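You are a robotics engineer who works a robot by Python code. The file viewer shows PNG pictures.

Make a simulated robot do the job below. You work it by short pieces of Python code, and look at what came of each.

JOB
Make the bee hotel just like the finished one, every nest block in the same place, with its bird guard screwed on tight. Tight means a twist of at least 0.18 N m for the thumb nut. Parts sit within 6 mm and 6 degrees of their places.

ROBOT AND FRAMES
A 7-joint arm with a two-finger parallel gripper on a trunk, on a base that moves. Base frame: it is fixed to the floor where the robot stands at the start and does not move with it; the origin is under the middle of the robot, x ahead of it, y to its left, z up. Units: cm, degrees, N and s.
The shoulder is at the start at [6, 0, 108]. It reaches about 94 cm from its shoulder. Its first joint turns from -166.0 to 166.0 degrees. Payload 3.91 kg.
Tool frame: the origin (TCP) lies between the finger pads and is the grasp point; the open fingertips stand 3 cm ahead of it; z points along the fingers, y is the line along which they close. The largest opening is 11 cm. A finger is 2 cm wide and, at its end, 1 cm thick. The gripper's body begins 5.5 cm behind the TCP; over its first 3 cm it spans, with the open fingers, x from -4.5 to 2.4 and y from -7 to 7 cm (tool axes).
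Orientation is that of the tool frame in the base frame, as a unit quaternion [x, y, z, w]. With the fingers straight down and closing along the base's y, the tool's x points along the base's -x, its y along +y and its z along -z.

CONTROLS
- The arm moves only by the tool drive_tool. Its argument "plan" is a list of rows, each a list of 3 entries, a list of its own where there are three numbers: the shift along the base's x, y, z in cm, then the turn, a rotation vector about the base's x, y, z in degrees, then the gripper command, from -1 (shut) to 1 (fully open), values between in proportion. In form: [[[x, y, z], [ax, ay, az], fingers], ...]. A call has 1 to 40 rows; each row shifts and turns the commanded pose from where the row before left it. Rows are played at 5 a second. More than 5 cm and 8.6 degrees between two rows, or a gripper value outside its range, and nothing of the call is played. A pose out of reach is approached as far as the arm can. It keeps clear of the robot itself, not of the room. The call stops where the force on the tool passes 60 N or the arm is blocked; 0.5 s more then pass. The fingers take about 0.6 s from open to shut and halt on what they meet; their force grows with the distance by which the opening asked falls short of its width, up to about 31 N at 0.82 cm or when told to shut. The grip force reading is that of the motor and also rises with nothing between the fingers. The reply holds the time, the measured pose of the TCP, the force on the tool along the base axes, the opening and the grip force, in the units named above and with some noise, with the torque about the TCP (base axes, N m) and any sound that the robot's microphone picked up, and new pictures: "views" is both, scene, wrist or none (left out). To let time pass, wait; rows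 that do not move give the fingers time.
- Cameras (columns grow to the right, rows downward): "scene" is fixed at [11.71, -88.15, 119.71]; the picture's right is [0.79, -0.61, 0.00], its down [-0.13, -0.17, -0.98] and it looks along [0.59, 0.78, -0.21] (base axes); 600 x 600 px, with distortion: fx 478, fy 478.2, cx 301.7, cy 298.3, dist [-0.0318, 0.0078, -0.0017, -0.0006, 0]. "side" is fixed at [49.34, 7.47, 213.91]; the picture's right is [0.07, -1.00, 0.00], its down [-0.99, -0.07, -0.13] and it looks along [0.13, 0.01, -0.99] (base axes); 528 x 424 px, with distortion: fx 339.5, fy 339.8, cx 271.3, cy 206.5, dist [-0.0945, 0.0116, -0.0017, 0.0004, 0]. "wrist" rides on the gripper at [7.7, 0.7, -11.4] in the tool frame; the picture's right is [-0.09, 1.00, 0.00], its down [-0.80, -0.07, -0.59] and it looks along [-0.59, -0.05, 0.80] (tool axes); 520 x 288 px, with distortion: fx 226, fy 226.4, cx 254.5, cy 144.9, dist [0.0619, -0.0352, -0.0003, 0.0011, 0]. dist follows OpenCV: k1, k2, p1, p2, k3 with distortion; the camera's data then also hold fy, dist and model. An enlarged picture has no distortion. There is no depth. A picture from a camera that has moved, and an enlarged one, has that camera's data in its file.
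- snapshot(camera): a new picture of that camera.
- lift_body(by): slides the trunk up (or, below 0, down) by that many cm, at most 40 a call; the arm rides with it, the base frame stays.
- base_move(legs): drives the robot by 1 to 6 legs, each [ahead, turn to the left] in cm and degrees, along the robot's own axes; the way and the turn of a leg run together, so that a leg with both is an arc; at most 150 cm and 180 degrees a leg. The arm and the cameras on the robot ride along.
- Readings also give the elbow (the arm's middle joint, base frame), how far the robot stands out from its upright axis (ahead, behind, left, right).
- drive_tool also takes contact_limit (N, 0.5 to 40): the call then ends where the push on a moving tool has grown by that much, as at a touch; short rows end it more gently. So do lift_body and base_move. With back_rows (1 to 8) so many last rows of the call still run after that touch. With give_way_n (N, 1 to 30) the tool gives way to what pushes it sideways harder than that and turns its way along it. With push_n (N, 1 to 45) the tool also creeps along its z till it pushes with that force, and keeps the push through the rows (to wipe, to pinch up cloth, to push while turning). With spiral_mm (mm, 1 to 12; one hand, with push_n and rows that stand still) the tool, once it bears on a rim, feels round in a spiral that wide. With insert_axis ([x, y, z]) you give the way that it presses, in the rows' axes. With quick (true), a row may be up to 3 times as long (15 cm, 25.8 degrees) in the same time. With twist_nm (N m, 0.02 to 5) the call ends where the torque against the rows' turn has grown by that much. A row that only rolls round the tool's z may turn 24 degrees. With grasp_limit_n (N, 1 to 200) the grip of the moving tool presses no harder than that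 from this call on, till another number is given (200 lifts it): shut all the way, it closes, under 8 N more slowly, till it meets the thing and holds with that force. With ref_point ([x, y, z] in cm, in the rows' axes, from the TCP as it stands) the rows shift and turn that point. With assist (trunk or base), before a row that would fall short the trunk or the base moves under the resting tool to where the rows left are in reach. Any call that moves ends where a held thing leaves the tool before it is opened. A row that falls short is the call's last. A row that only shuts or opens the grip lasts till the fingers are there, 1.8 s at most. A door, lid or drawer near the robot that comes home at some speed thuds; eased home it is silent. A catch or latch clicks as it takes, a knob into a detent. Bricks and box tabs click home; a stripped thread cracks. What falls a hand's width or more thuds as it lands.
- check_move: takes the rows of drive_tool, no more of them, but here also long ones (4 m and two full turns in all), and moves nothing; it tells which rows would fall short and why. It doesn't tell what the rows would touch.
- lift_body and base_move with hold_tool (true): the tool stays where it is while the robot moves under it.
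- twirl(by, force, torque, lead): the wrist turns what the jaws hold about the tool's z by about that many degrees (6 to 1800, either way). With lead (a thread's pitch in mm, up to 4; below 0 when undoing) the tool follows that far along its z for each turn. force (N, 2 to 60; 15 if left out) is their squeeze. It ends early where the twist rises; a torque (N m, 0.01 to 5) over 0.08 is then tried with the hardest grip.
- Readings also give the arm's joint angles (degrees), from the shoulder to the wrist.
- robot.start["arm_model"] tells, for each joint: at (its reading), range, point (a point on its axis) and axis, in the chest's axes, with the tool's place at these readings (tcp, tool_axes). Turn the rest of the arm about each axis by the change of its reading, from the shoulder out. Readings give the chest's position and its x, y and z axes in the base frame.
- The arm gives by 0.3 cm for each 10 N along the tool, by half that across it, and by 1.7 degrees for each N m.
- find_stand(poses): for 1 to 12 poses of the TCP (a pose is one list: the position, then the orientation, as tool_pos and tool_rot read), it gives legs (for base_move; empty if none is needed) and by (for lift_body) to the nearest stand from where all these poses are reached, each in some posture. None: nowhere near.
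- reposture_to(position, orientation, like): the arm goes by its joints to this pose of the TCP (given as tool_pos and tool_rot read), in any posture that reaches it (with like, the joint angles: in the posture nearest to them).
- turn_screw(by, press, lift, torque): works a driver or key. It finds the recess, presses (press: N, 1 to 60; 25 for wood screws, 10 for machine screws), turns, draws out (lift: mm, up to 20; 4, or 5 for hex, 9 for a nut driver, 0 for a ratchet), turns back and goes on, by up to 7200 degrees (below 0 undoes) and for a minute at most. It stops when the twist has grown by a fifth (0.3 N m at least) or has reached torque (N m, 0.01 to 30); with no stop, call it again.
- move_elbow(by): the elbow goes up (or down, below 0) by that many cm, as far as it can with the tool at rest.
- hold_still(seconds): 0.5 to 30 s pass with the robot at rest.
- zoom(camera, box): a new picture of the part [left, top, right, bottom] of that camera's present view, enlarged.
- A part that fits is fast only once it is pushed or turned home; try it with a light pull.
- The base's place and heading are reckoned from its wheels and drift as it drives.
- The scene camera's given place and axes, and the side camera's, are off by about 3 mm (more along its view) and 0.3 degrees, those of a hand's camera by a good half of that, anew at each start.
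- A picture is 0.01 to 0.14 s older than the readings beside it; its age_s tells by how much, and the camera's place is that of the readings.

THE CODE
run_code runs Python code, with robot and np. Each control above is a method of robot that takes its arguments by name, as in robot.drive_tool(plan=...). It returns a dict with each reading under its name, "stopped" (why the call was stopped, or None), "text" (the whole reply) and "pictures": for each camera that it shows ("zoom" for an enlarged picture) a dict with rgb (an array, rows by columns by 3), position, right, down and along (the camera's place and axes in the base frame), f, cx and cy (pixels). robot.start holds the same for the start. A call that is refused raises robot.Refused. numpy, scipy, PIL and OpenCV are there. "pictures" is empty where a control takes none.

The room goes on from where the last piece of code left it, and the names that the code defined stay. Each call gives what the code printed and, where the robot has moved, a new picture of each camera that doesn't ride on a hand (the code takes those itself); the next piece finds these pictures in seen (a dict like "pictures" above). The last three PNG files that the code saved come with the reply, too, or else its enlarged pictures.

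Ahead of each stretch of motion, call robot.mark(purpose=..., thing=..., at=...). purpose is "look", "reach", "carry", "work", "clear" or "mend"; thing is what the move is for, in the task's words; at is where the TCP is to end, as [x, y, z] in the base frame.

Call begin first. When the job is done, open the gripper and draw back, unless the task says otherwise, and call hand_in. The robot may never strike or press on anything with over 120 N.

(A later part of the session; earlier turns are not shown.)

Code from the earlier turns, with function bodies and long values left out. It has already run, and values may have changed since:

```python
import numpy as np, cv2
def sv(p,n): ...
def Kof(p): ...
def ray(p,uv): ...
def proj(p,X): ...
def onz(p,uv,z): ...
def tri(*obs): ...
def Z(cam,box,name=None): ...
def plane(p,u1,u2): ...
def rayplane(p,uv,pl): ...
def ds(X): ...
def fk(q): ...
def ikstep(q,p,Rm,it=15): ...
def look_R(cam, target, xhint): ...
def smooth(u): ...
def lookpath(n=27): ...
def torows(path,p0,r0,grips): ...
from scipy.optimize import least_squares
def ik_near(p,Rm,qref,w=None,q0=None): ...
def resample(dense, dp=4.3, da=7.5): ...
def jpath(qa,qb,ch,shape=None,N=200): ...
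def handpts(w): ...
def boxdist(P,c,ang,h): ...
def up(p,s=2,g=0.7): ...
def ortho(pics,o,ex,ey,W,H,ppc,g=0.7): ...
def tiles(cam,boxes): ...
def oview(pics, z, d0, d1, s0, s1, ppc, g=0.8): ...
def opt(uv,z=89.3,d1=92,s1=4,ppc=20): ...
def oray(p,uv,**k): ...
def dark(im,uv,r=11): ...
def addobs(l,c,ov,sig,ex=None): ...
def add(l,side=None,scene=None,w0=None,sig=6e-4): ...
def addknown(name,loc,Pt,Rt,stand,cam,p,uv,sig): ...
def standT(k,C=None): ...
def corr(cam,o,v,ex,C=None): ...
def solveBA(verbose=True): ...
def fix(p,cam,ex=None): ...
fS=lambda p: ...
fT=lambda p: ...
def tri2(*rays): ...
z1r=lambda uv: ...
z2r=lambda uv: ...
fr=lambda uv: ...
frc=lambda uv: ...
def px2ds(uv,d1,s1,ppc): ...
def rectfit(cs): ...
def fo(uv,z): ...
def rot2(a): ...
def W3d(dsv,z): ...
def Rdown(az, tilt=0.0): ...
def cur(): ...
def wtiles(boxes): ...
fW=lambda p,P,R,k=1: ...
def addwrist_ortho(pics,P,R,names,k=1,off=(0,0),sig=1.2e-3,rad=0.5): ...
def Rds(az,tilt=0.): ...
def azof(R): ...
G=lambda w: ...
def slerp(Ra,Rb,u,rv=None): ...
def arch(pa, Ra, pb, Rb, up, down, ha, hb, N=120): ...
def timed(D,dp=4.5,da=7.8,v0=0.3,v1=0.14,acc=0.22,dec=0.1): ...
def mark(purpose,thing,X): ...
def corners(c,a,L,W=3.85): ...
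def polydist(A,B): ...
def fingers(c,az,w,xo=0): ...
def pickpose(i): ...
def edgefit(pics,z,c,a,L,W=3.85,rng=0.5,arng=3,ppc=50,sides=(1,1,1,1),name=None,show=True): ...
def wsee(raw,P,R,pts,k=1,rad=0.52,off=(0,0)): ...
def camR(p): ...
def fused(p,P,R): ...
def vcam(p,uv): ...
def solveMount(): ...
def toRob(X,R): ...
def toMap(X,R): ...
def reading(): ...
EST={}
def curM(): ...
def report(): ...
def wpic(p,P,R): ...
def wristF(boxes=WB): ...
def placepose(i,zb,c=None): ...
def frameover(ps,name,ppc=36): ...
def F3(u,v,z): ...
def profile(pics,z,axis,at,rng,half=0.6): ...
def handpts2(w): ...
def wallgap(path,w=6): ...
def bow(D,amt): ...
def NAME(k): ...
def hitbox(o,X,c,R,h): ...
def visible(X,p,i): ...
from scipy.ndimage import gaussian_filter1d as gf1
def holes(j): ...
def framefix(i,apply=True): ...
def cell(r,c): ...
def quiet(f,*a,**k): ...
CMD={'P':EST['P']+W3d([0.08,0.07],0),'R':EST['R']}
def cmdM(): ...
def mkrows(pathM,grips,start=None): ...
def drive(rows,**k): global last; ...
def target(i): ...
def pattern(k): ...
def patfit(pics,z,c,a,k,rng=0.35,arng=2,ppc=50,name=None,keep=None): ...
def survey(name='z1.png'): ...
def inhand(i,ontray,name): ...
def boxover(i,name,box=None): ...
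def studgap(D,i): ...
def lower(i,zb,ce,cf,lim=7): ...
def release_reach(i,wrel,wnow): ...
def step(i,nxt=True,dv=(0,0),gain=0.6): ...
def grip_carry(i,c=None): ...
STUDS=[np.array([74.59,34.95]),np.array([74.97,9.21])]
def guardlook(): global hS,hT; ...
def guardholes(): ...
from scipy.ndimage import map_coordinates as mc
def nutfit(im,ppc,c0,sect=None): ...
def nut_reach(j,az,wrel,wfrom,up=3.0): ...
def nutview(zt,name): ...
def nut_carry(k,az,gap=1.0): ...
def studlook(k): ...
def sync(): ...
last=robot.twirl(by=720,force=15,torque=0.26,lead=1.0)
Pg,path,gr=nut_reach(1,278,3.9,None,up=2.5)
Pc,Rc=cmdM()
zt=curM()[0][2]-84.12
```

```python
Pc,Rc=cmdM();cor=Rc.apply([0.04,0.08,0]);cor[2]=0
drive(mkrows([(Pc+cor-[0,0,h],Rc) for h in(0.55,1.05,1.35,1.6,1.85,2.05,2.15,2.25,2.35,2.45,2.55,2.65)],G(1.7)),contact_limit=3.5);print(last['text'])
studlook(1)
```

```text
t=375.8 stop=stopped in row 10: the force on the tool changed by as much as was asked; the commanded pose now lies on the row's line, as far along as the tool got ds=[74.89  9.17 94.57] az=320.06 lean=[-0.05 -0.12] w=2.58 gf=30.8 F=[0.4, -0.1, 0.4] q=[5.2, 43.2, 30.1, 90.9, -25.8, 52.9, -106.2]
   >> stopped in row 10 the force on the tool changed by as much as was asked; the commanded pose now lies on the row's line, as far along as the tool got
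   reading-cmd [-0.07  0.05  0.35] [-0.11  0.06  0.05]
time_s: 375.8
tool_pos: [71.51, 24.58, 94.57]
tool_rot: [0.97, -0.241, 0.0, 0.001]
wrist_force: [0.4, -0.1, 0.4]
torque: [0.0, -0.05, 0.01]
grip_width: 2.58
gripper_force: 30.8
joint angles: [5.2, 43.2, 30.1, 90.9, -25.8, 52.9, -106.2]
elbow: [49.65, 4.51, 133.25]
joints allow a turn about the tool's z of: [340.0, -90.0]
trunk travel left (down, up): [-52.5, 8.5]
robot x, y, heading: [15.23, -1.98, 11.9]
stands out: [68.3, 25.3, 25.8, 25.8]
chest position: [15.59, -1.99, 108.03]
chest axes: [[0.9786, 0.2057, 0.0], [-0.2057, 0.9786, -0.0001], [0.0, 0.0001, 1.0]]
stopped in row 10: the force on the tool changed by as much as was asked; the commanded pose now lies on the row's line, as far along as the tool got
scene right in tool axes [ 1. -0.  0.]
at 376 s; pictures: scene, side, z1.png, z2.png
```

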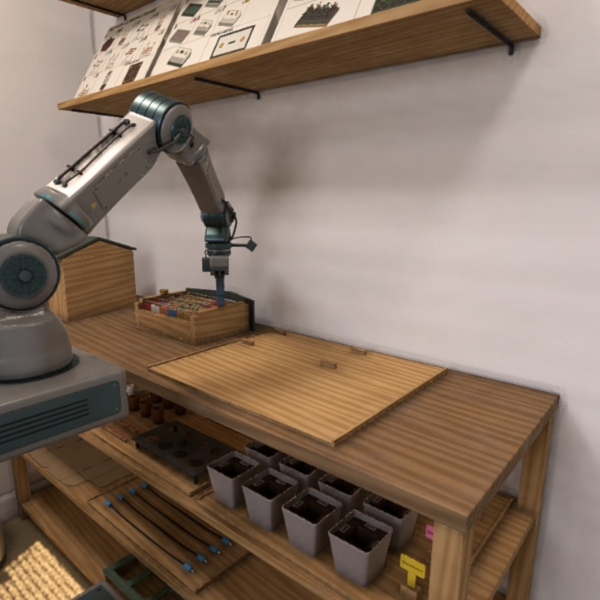

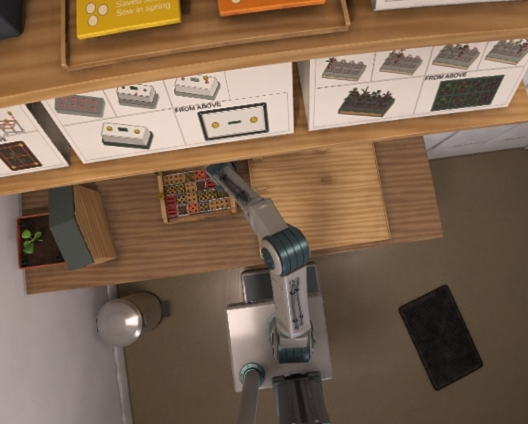

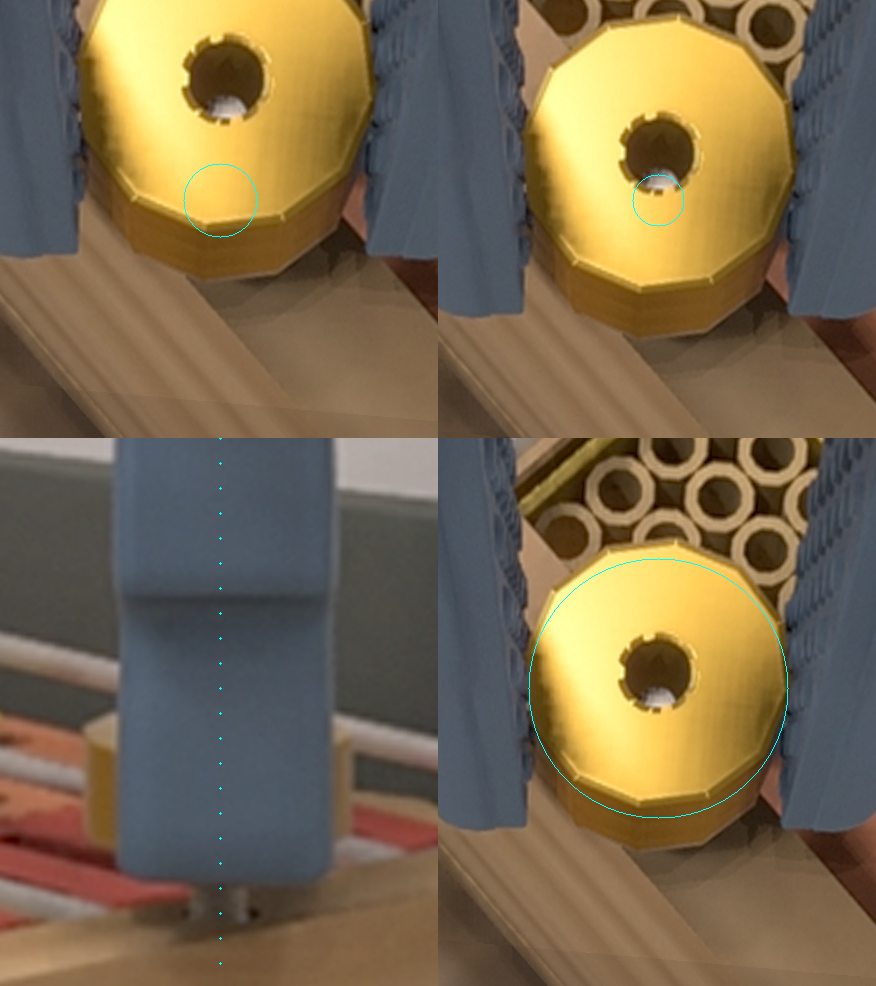

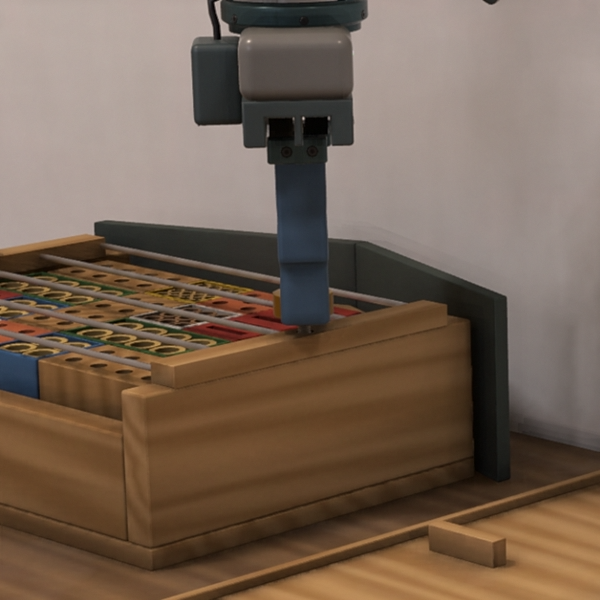

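```python
mark('work','thumb nut',W3d(STUDS[1],90.65+3.48))
last=robot.twirl(by=1800,force=15,torque=0.26,lead=1.0);print(last['text']);sync()
if last['stopped'] is None and curM()[0][2]>94.0:
    last=robot.twirl(by=720,force=15,torque=0.26,lead=1.0);print(last['text']);sync()
studlook(1)
```

```text
time_s: 443.0
tool_pos: [71.42, 24.62, 94.2]
tool_rot: [0.983, 0.185, -0.006, -0.001]
wrist_force: [0.8, 0.1, 0.2]
mean force: [-0.01, -0.13, 0.24]
torque: [-0.04, -0.03, -0.01]
grip_width: 4.11
gripper_force: 0.1
joint angles: [-40.9, 46.7, -39.4, 90.6, 34.2, 56.1, 160.9]
elbow: [41.25, 21.4, 132.19]
trunk travel left (down, up): [-52.5, 8.5]
robot x, y, heading: [15.24, -1.98, 11.9]
stands out: [70.5, 25.3, 25.8, 25.8]
chest position: [15.59, -1.98, 108.03]
chest axes: [[0.9786, 0.2058, -0.0001], [-0.2058, 0.9786, -0.0002], [0.0, 0.0002, 1.0]]
fingers rolled: 1390.0
strokes: 8
t=443.0 stop=None ds=[74.87  9.17 94.18] az=9.37 lean=[-0.74  0.12] w=4.11 gf=0.1 F=[0.8, 0.1, 0.2] q=[-40.9, 46.7, -39.4, 90.6, 34.2, 56.1, 160.9]
   >> fingers rolled 1390.0
   >> strokes 8
time_s: 501.1
tool_pos: [71.62, 24.89, 94.01]
tool_rot: [0.991, 0.132, -0.002, -0.004]
wrist_force: [-0.2, 0.7, -0.1]
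mean force: [-0.07, 0.14, 0.2]
torque: [-0.03, 0.04, 0.02]
grip_width: 4.04
gripper_force: 0.1
joint angles: [-41.7, 47.3, -40.9, 90.8, 36.3, 55.9, 165.5]
elbow: [40.83, 22.01, 131.8]
trunk travel left (down, up): [-52.5, 8.5]
robot x, y, heading: [15.23, -1.98, 11.9]
stands out: [70.7, 25.3, 25.8, 25.8]
chest position: [15.63, -1.88, 108.11]
chest axes: [[0.9786, 0.2058, -0.0001], [-0.2058, 0.9786, -0.0001], [0.0, 0.0002, 1.0]]
fingers rolled: 720.0
strokes: 7
t=501.1 stop=None ds=[75.09  9.31 93.98] az=3.22 lean=[-0.23  0.46] w=4.04 gf=0.1 F=[-0.2, 0.7, -0.1] q=[-41.7, 47.3, -40.9, 90.8, 36.3, 55.9, 165.5]
   >> fingers rolled 720.0
   >> strokes 7
scene right in tool axes [ 0.73  0.68 -0.01]
at 501 s; pictures: scene, side, z1.png, z2.png
```

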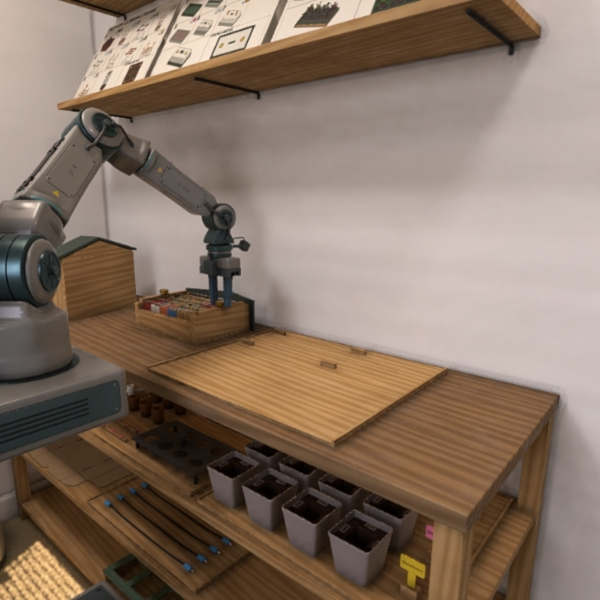

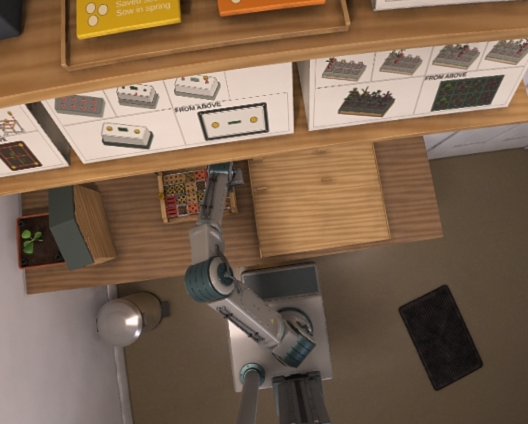

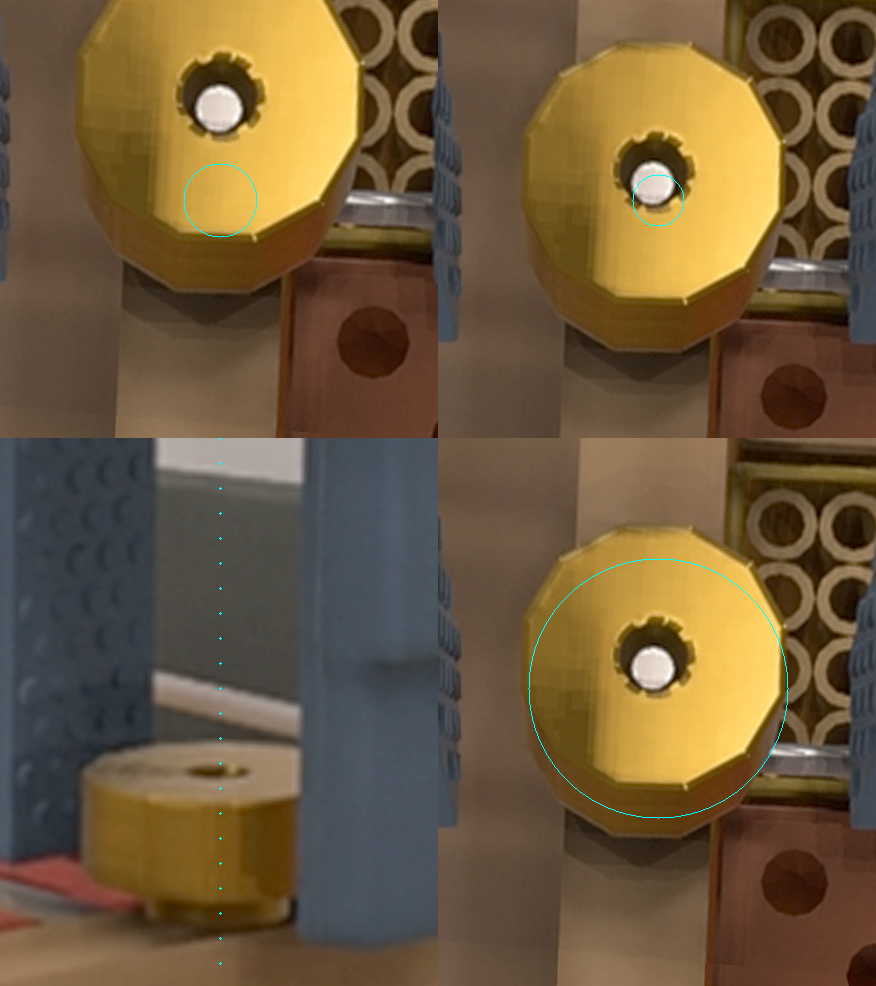

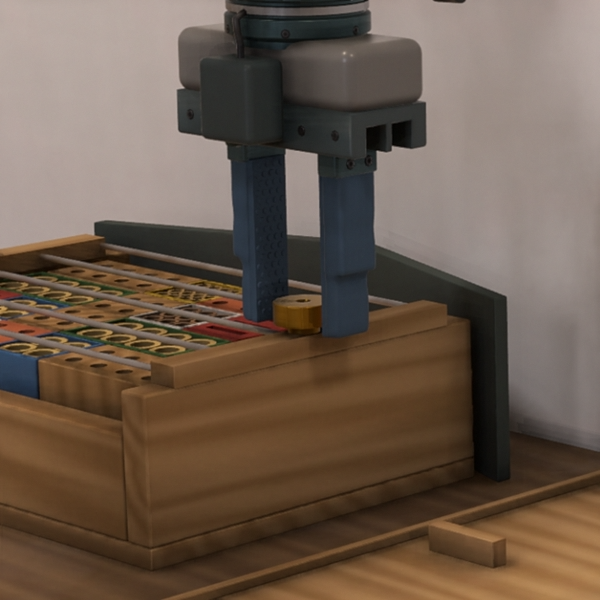

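```python
Pc,Rc=cmdM();cor=Rc.apply([-0.15,0.06,0]);cor[2]=0.1;az0=azof(Rc);Rn=Rds(az0+60)
path=[(Pc+cor*u,slerp(Rc,Rn,u)) for u in np.arange(1,9)/8]
mark('mend','thumb nut',Pc+cor)
drive(mkrows(path,G(4.04)));studlook(1)
```

```text
t=503.4 stop=None ds=[74.93  9.21 94.03] az=63.29 lean=[-0.05 -0.15] w=4.04 gf=0.1 F=[-0.3, 0.9, -0.5] q=[-33.9, 43.2, -27.7, 91.1, 23.6, 51.8, 114.4]
   reading-cmd [-0.02 -0.04 -0.07] [-0.2   0.06  0.09]
scene right in tool axes [-0.23  0.97  0.  ]
at 503 s; pictures: scene, side, z1.png, z2.png
```

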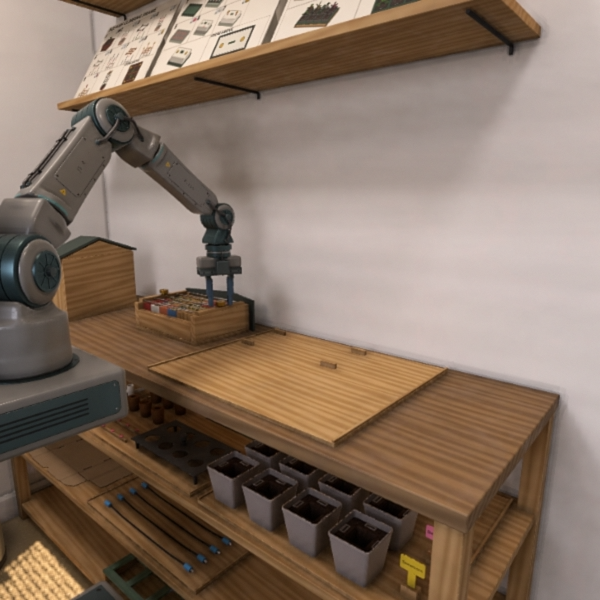

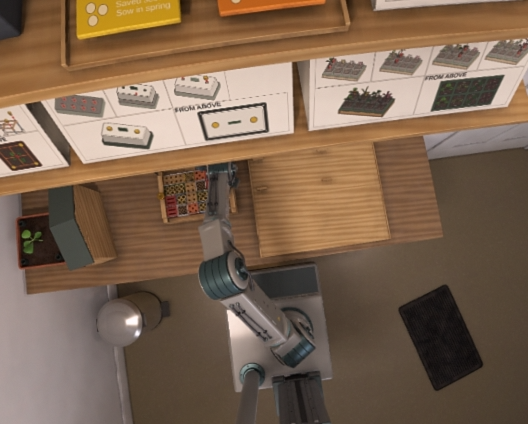

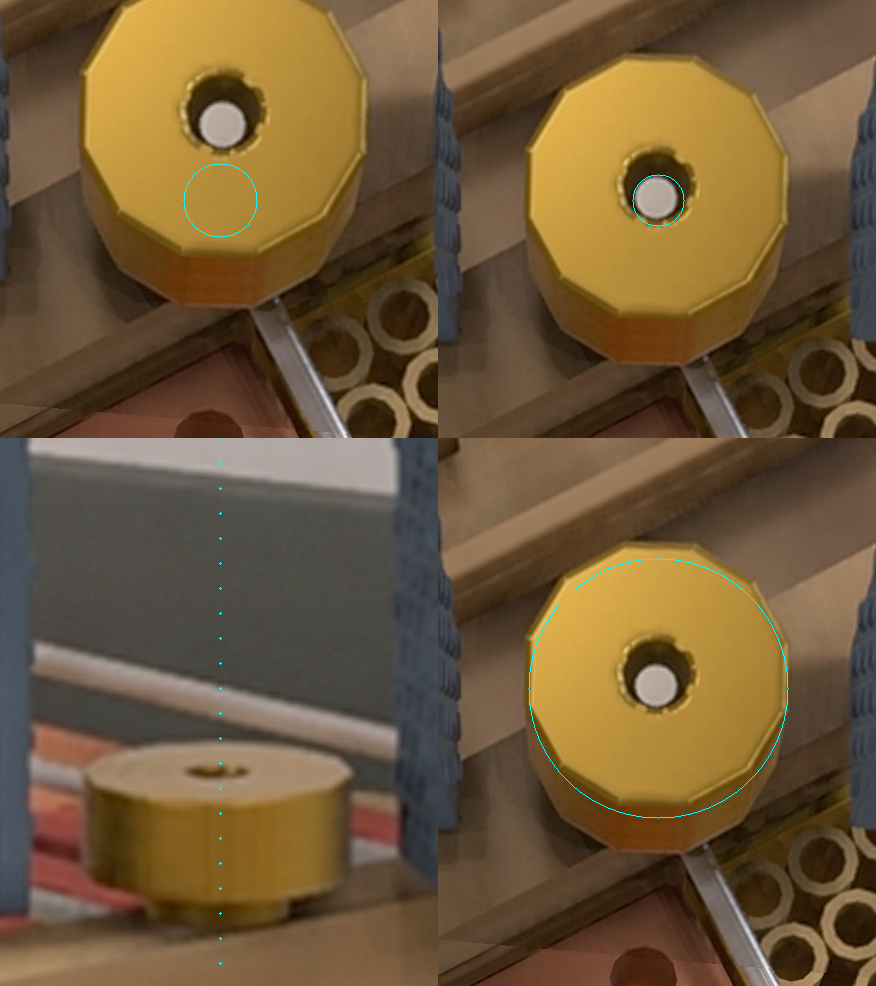

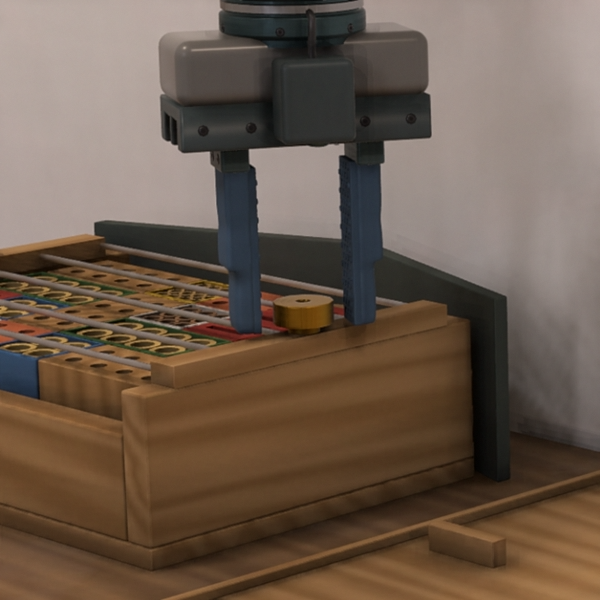

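```python
mark('work','thumb nut',cmdM()[0])
drive([[[0,0,0],[0,0,0],-1.0]]);print('torque',last['torque'])
drive([[[0,0,0],[0,0,-1.5],-1.0]]*12,twist_nm=0.22);print(last['text']);studlook(1)
```

```text
t=503.9 stop=None ds=[74.94  9.21 94.03] az=63.29 lean=[-0.07 -0.22] w=2.58 gf=31.4 F=[-0.9, 0.3, 1.0] q=[-33.9, 43.2, -27.7, 91.1, 23.6, 51.8, 114.4]
   reading-cmd [-0.   -0.04 -0.06] [-0.25  0.08  0.07]
torque [-0.09, -0.12, -0.01]
t=504.8 stop=stopped in row 3: the torque grew by the amount asked; the commanded pose is now the measured one ds=[74.96  9.31 94.08] az=62.20 lean=[-0.07 -0.24] w=2.58 gf=31.1 F=[-0.6, -0.7, 0.6] q=[-34.1, 43.3, -28.0, 91.0, 23.8, 51.9, 115.3]
   >> stopped in row 3 the torque grew by the amount asked; the commanded pose is now the measured one
   reading-cmd [0.02 0.08 0.02] [-0.17  0.08 16.95]
time_s: 504.8
tool_pos: [71.48, 24.88, 93.98]
tool_rot: [0.798, 0.603, -0.002, 0.002]
wrist_force: [-0.6, -0.7, 0.6]
torque: [0.01, 0.01, -0.22]
grip_width: 2.58
gripper_force: 31.1
joint angles: [-34.1, 43.3, -28.0, 91.0, 23.8, 51.9, 115.3]
elbow: [42.47, 18.6, 133.5]
joints allow a turn about the tool's z of: [80.0, -340.0]
trunk travel left (down, up): [-52.6, 8.4]
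robot x, y, heading: [15.23, -1.98, 11.9]
stands out: [66.8, 25.3, 25.8, 25.8]
chest position: [15.62, -1.88, 108.11]
chest axes: [[0.9786, 0.2058, 0.0], [-0.2058, 0.9786, -0.0001], [0.0, 0.0001, 1.0]]
stopped in row 3: the torque grew by the amount asked; the commanded pose is now the measured one
scene right in tool axes [-0.21  0.98  0.  ]
at 505 s; pictures: scene, side, z1.png, z2.png
```

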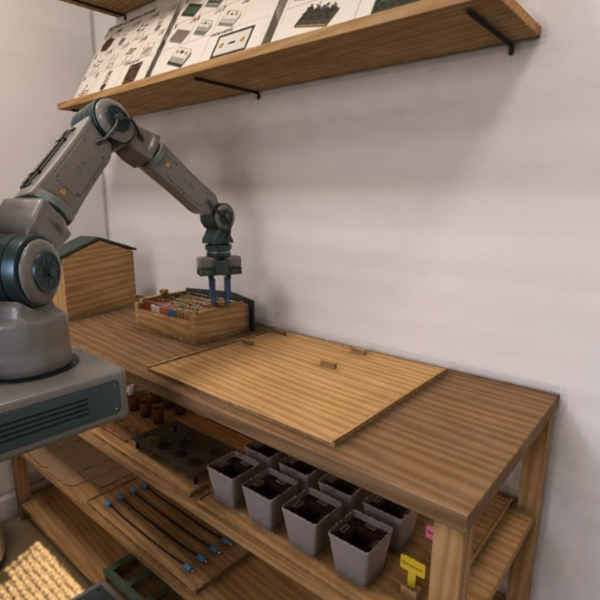

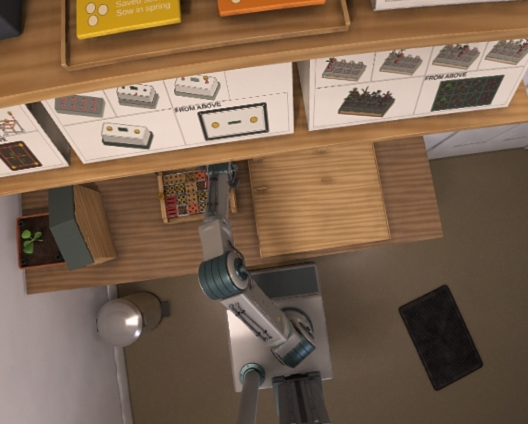

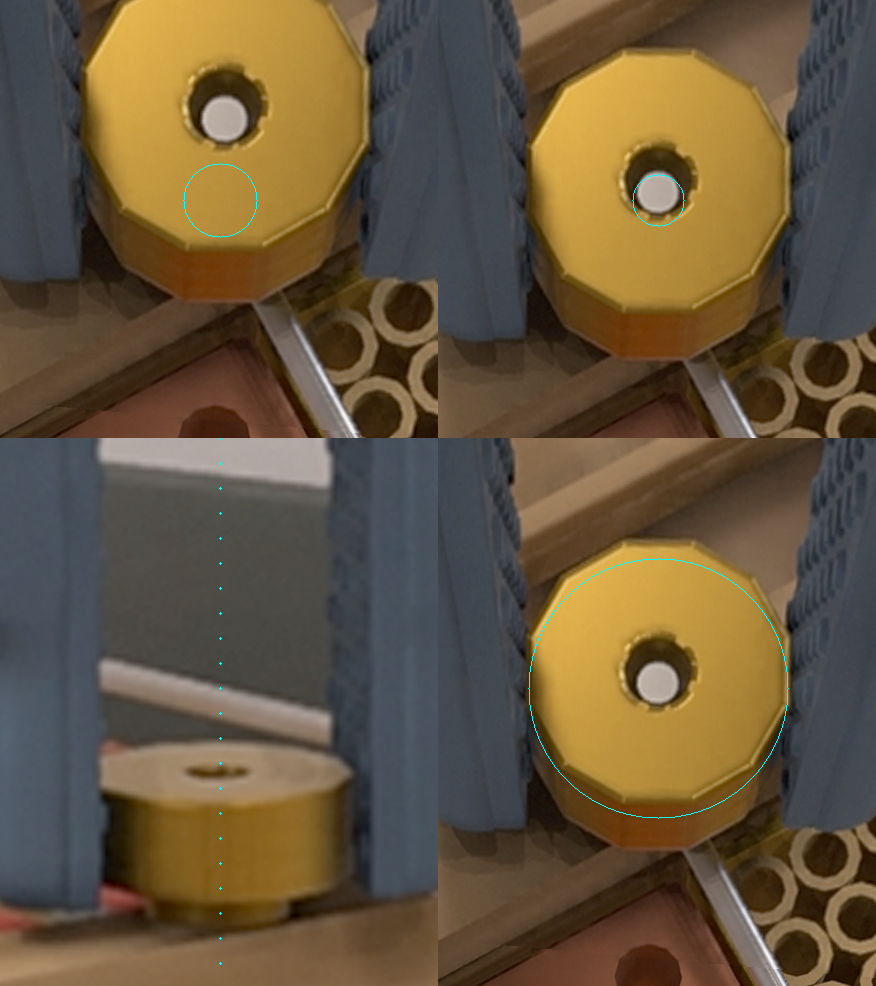

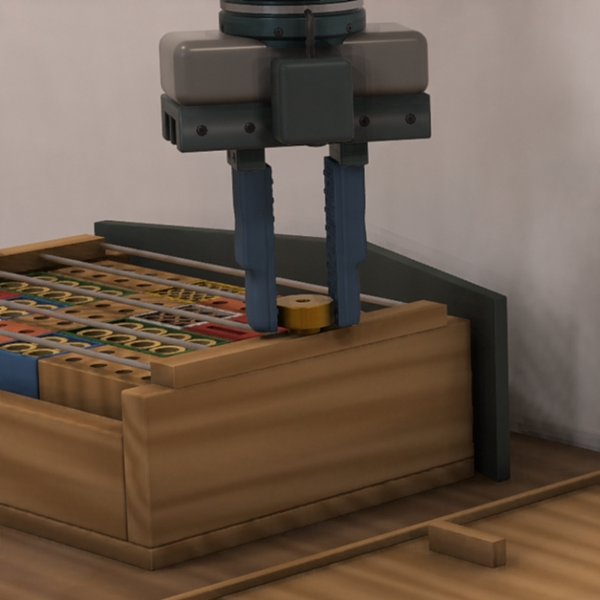

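```python
def nutangle():
    ps,raw=wristF(([170,60,340,154],[215,70,305,120],[210,55,310,111],[200,65,320,131]));P,R=curM();X,Y,Zt=R.as_matrix().T;zt=P[2]-92.11
    im=ortho(ps[-1:],P+Zt*zt-X*2+Y*2,-Y,X,4,4,100,1).astype(float);f=cv2.GaussianBlur((im[...,1]-im[...,2])/(im.sum(2)+30),(0,0),1.2)
    A=np.radians(np.arange(-62,62.1,1.));rr=np.arange(1.1,1.6,0.004)
    Rr=np.array([rr[np.argmin(gf1(mc(f,[200-np.cos(a)*rr*100,200-np.sin(a)*rr*100],order=1),3,order=1))] for a in A])
    def res(x):
        p=np.c_[Rr*np.cos(A)-x[0],Rr*np.sin(A)-x[1]];r_=np.hypot(*p.T);a=(np.degrees(np.arctan2(p[:,1],p[:,0]))-x[3]+15)%30-15
        return r_*np.cos(np.radians(a))-x[2]
    s=min((least_squares(res,[0,0,1.3,a0],loss='soft_l1',f_scale=0.005) for a0 in(-8,0,8)),key=lambda s:s.cost)
    print('   nut rel. to hand',round(s.x[3],2),'world',round((s.x[3]+azof(R))%30,2),'rms',round(float(np.sqrt(np.mean(s.fun**2))),3))
nutangle()
for stp in (1.6,0.6,0.5,0.5,0.5,0.5):
    drive([[[0,0,0],[0,0,-stp],-1.0]]);print('   torque',last['torque']);nutangle()
    if last['torque'][2]>=0.235: break
```

```text
nut rel. to hand 10.54 world 12.73 rms 0.039
t=505.3 stop=None ds=[74.99  9.36 93.99] az=61.87 lean=[-0.08 -0.28] w=2.58 gf=30.8 F=[0.6, -0.2, -0.3] q=[-34.2, 43.3, -28.1, 91.0, 23.9, 51.9, 115.7]
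   reading-cmd [ 0.03  0.05 -0.08] [-0.04  0.01  1.27]
   torque [0.02, -0.02, 0.27]
   nut rel. to hand 10.29 world 12.16 rms 0.029
at 505 s; pictures: scene, side, 783_zoom.png, 784_zoom.png, 785_zoom.png
```

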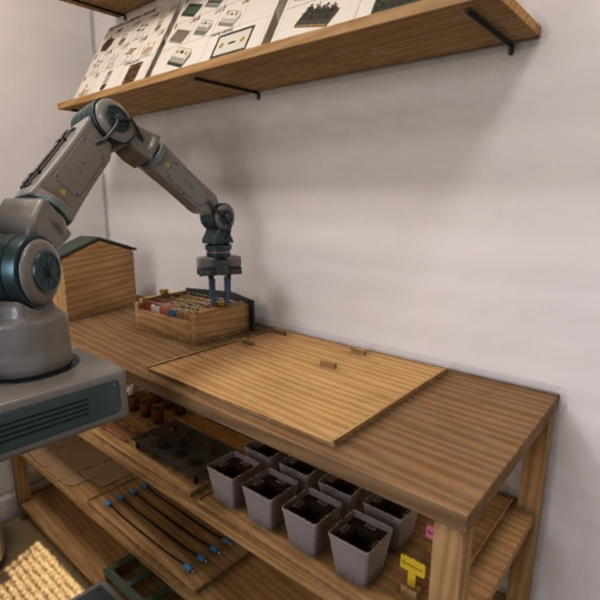

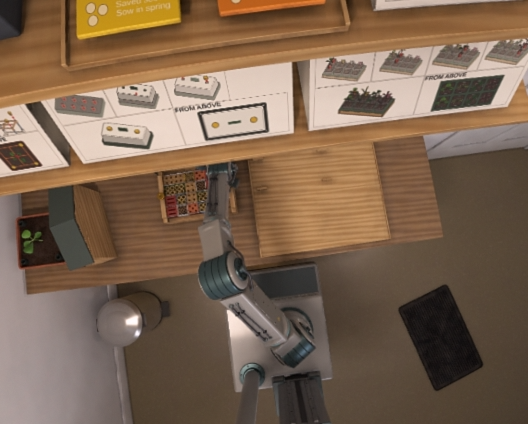

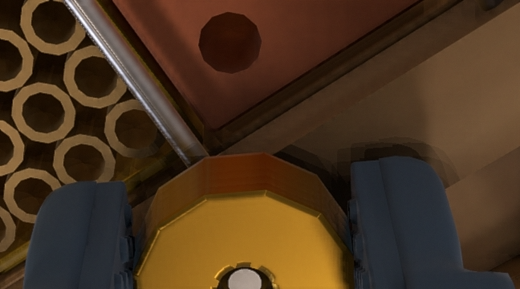

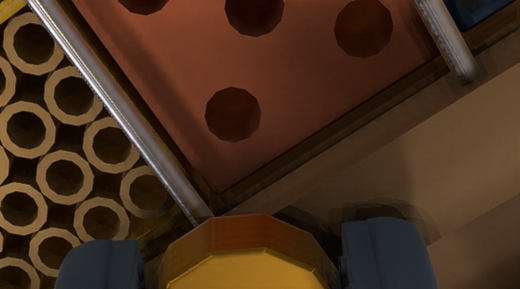

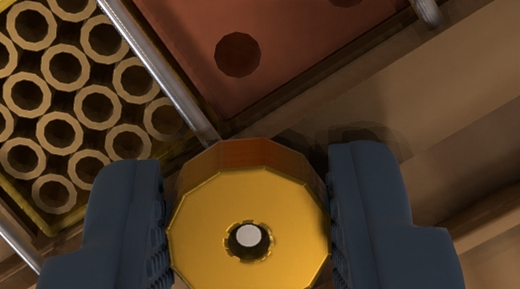

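```python
Pe=W3d([60,-8],108);mark('clear','thumb nut',Pe)
last=robot.drive_tool(plan=[[[0,0,0],[0,0,0],G(4.0)]]);print(last['text'][-200:]);sync()
Pc,Rc=cmdM();Zv=np.array([0,0,1.]);D=[(Pc+Zv*3*u,Rc) for u in np.linspace(0,1,10)[:-1]]
a_=Pc+Zv*3
for u in np.linspace(0,1,80): D.append(((1-u)**2*a_+2*u*(1-u)*(a_+Zv*9)+u*u*Pe,Rc))
path=timed(D,v1=0.25,dec=0.2);gr=np.interp(np.arange(len(path)),[0,2,6],[G(4),G(4),1]);rows=mkrows(path,gr)
ck=robot.check_move(plan=rows)['text'];print(ck);assert ck.startswith('every')
drive(rows);survey('z1.png');Z('scene',[130,255,260,365],'z2.png')
fin=[fT(Z('side',b)) for b in([150,150,238,221],[160,160,248,231])]
for s_ in STUDS:
    im=oview(fin,92.11,s_[0]-2.2,s_[0]+2.2,s_[1]-2.2,s_[1]+2.2,100);nutfit(im,100,(220,220),40)
Z('side',[0,160,150,290],'z3.png');
```

```text
x, y, heading: [15.23, -1.98, 11.9]
stands out: [66.9, 25.3, 25.8, 25.8]
chest position: [15.63, -1.88, 108.11]
chest axes: [[0.9786, 0.2058, -0.0001], [-0.2058, 0.9786, -0.0001], [0.0, 0.0001, 1.0]]
t=505.8 stop=None ds=[74.92  9.3  94.03] az=61.33 lean=[-0.17 -0.24] w=3.98 gf=0.1 F=[0.3, 0.3, -0.2] q=[-34.3, 43.3, -28.2, 91.0, 24.0, 52.0, 116.2]
every row is in reach
t=508.2 stop=None ds=[ 60.03  -8.07 107.95] az=61.27 lean=[-0.04 -0.37] w=11.0 gf=0.0 F=[0.1, -0.4, 0.3] q=[-33.3, 9.3, -40.4, 117.5, 6.7, 55.6, 108.1]
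   reading-cmd [ 0.05 -0.12 -0.07] [-0.18 -0.18 -0.08]
survey A(-0.04,-0.05,+0.0|0.32) B(-0.05,+0.01,-0.1|0.27) C(-0.10,+0.05,+0.0|0.32) D(-0.08,+0.09,+0.3|0.27) E(-0.08,+0.05,-0.1|0.36) J(-0.01,-0.01,+0.1|0.24) N(-0.05,+0.05,-0.1|0.39) O(-0.02,+0.10,+0.7|0.38) P(-0.09,+0.14,+0.0|0.44) Q(-0.13,+0.04,-0.2|0.35) L(-0.02,+0.04,-0.1|0.39) G(-0.08,+0.05,-0.1|0.39) F(-0.01,+0.09,-0.2|0.32) K(-0.11,-0.01,-0.0|0.41) H(-0.01,+0.07,-0.2|0.35) I(-0.06,-0.01,-0.2|0.30) M(-0.10,-0.08,+0.0|0.26)
r 1.353 centre [-0.03 -0.01] amp 0.019 corner at 18.3
r 1.356 centre [-0.04  0.03] amp 0.01 corner at 17.1
at 508 s; pictures: scene, side, z1.png, z2.png, z3.png
```

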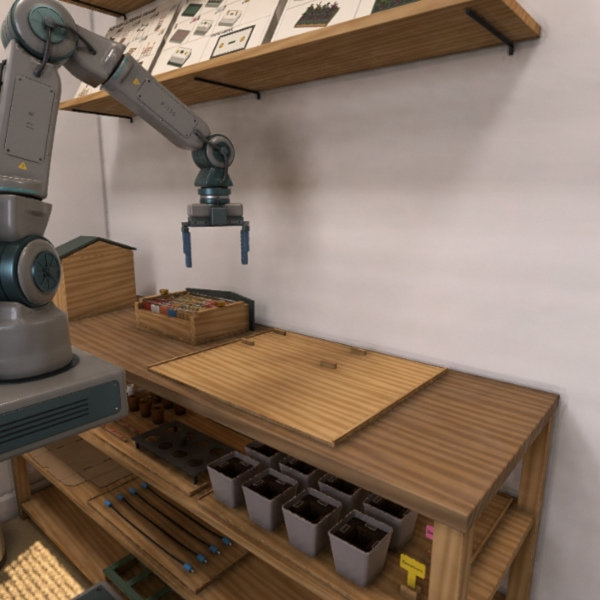

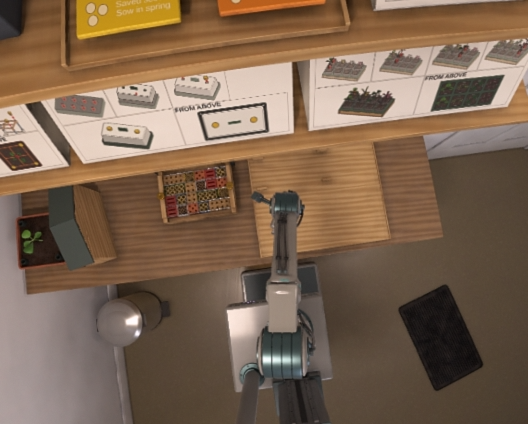

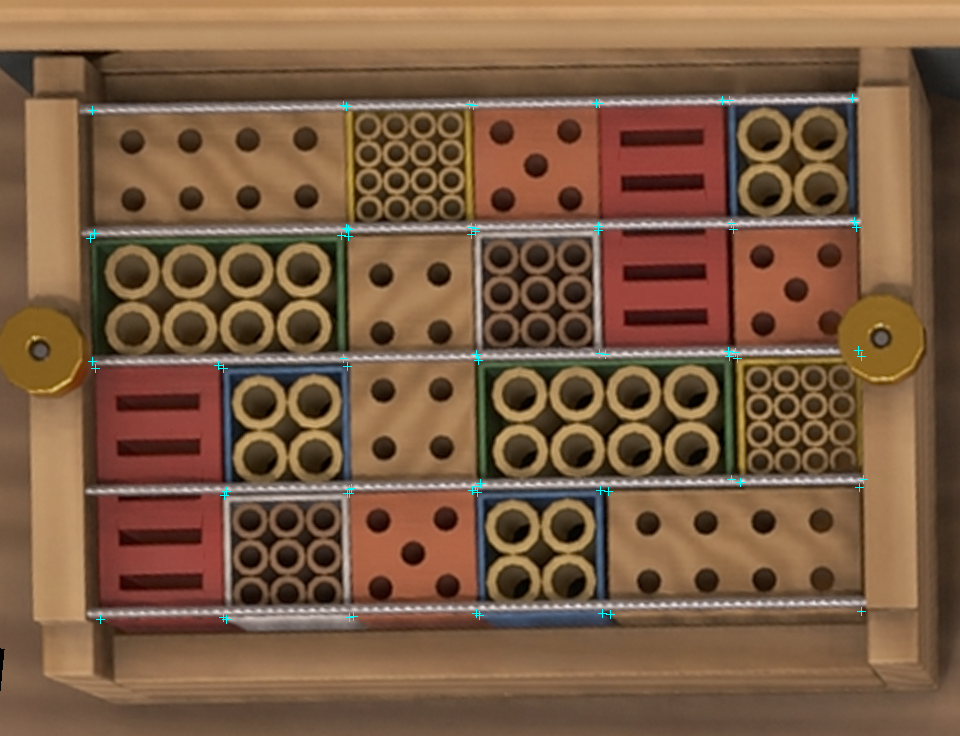

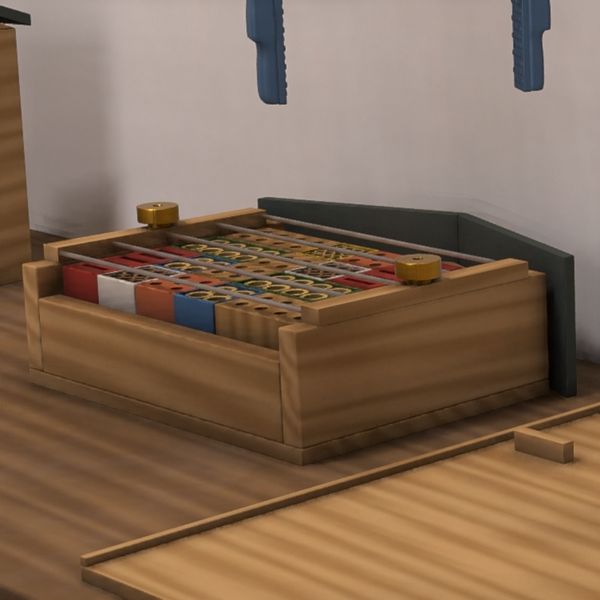

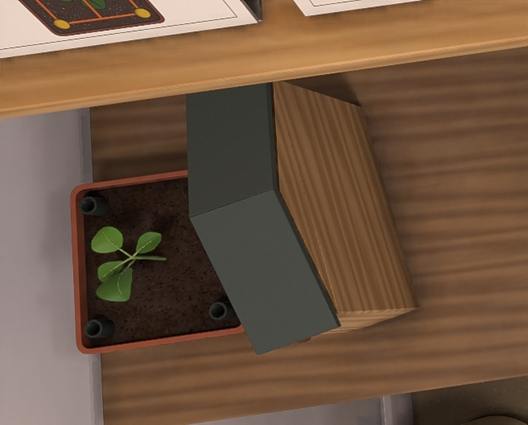

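Request:
hand_in()

```text
Handed in.
```

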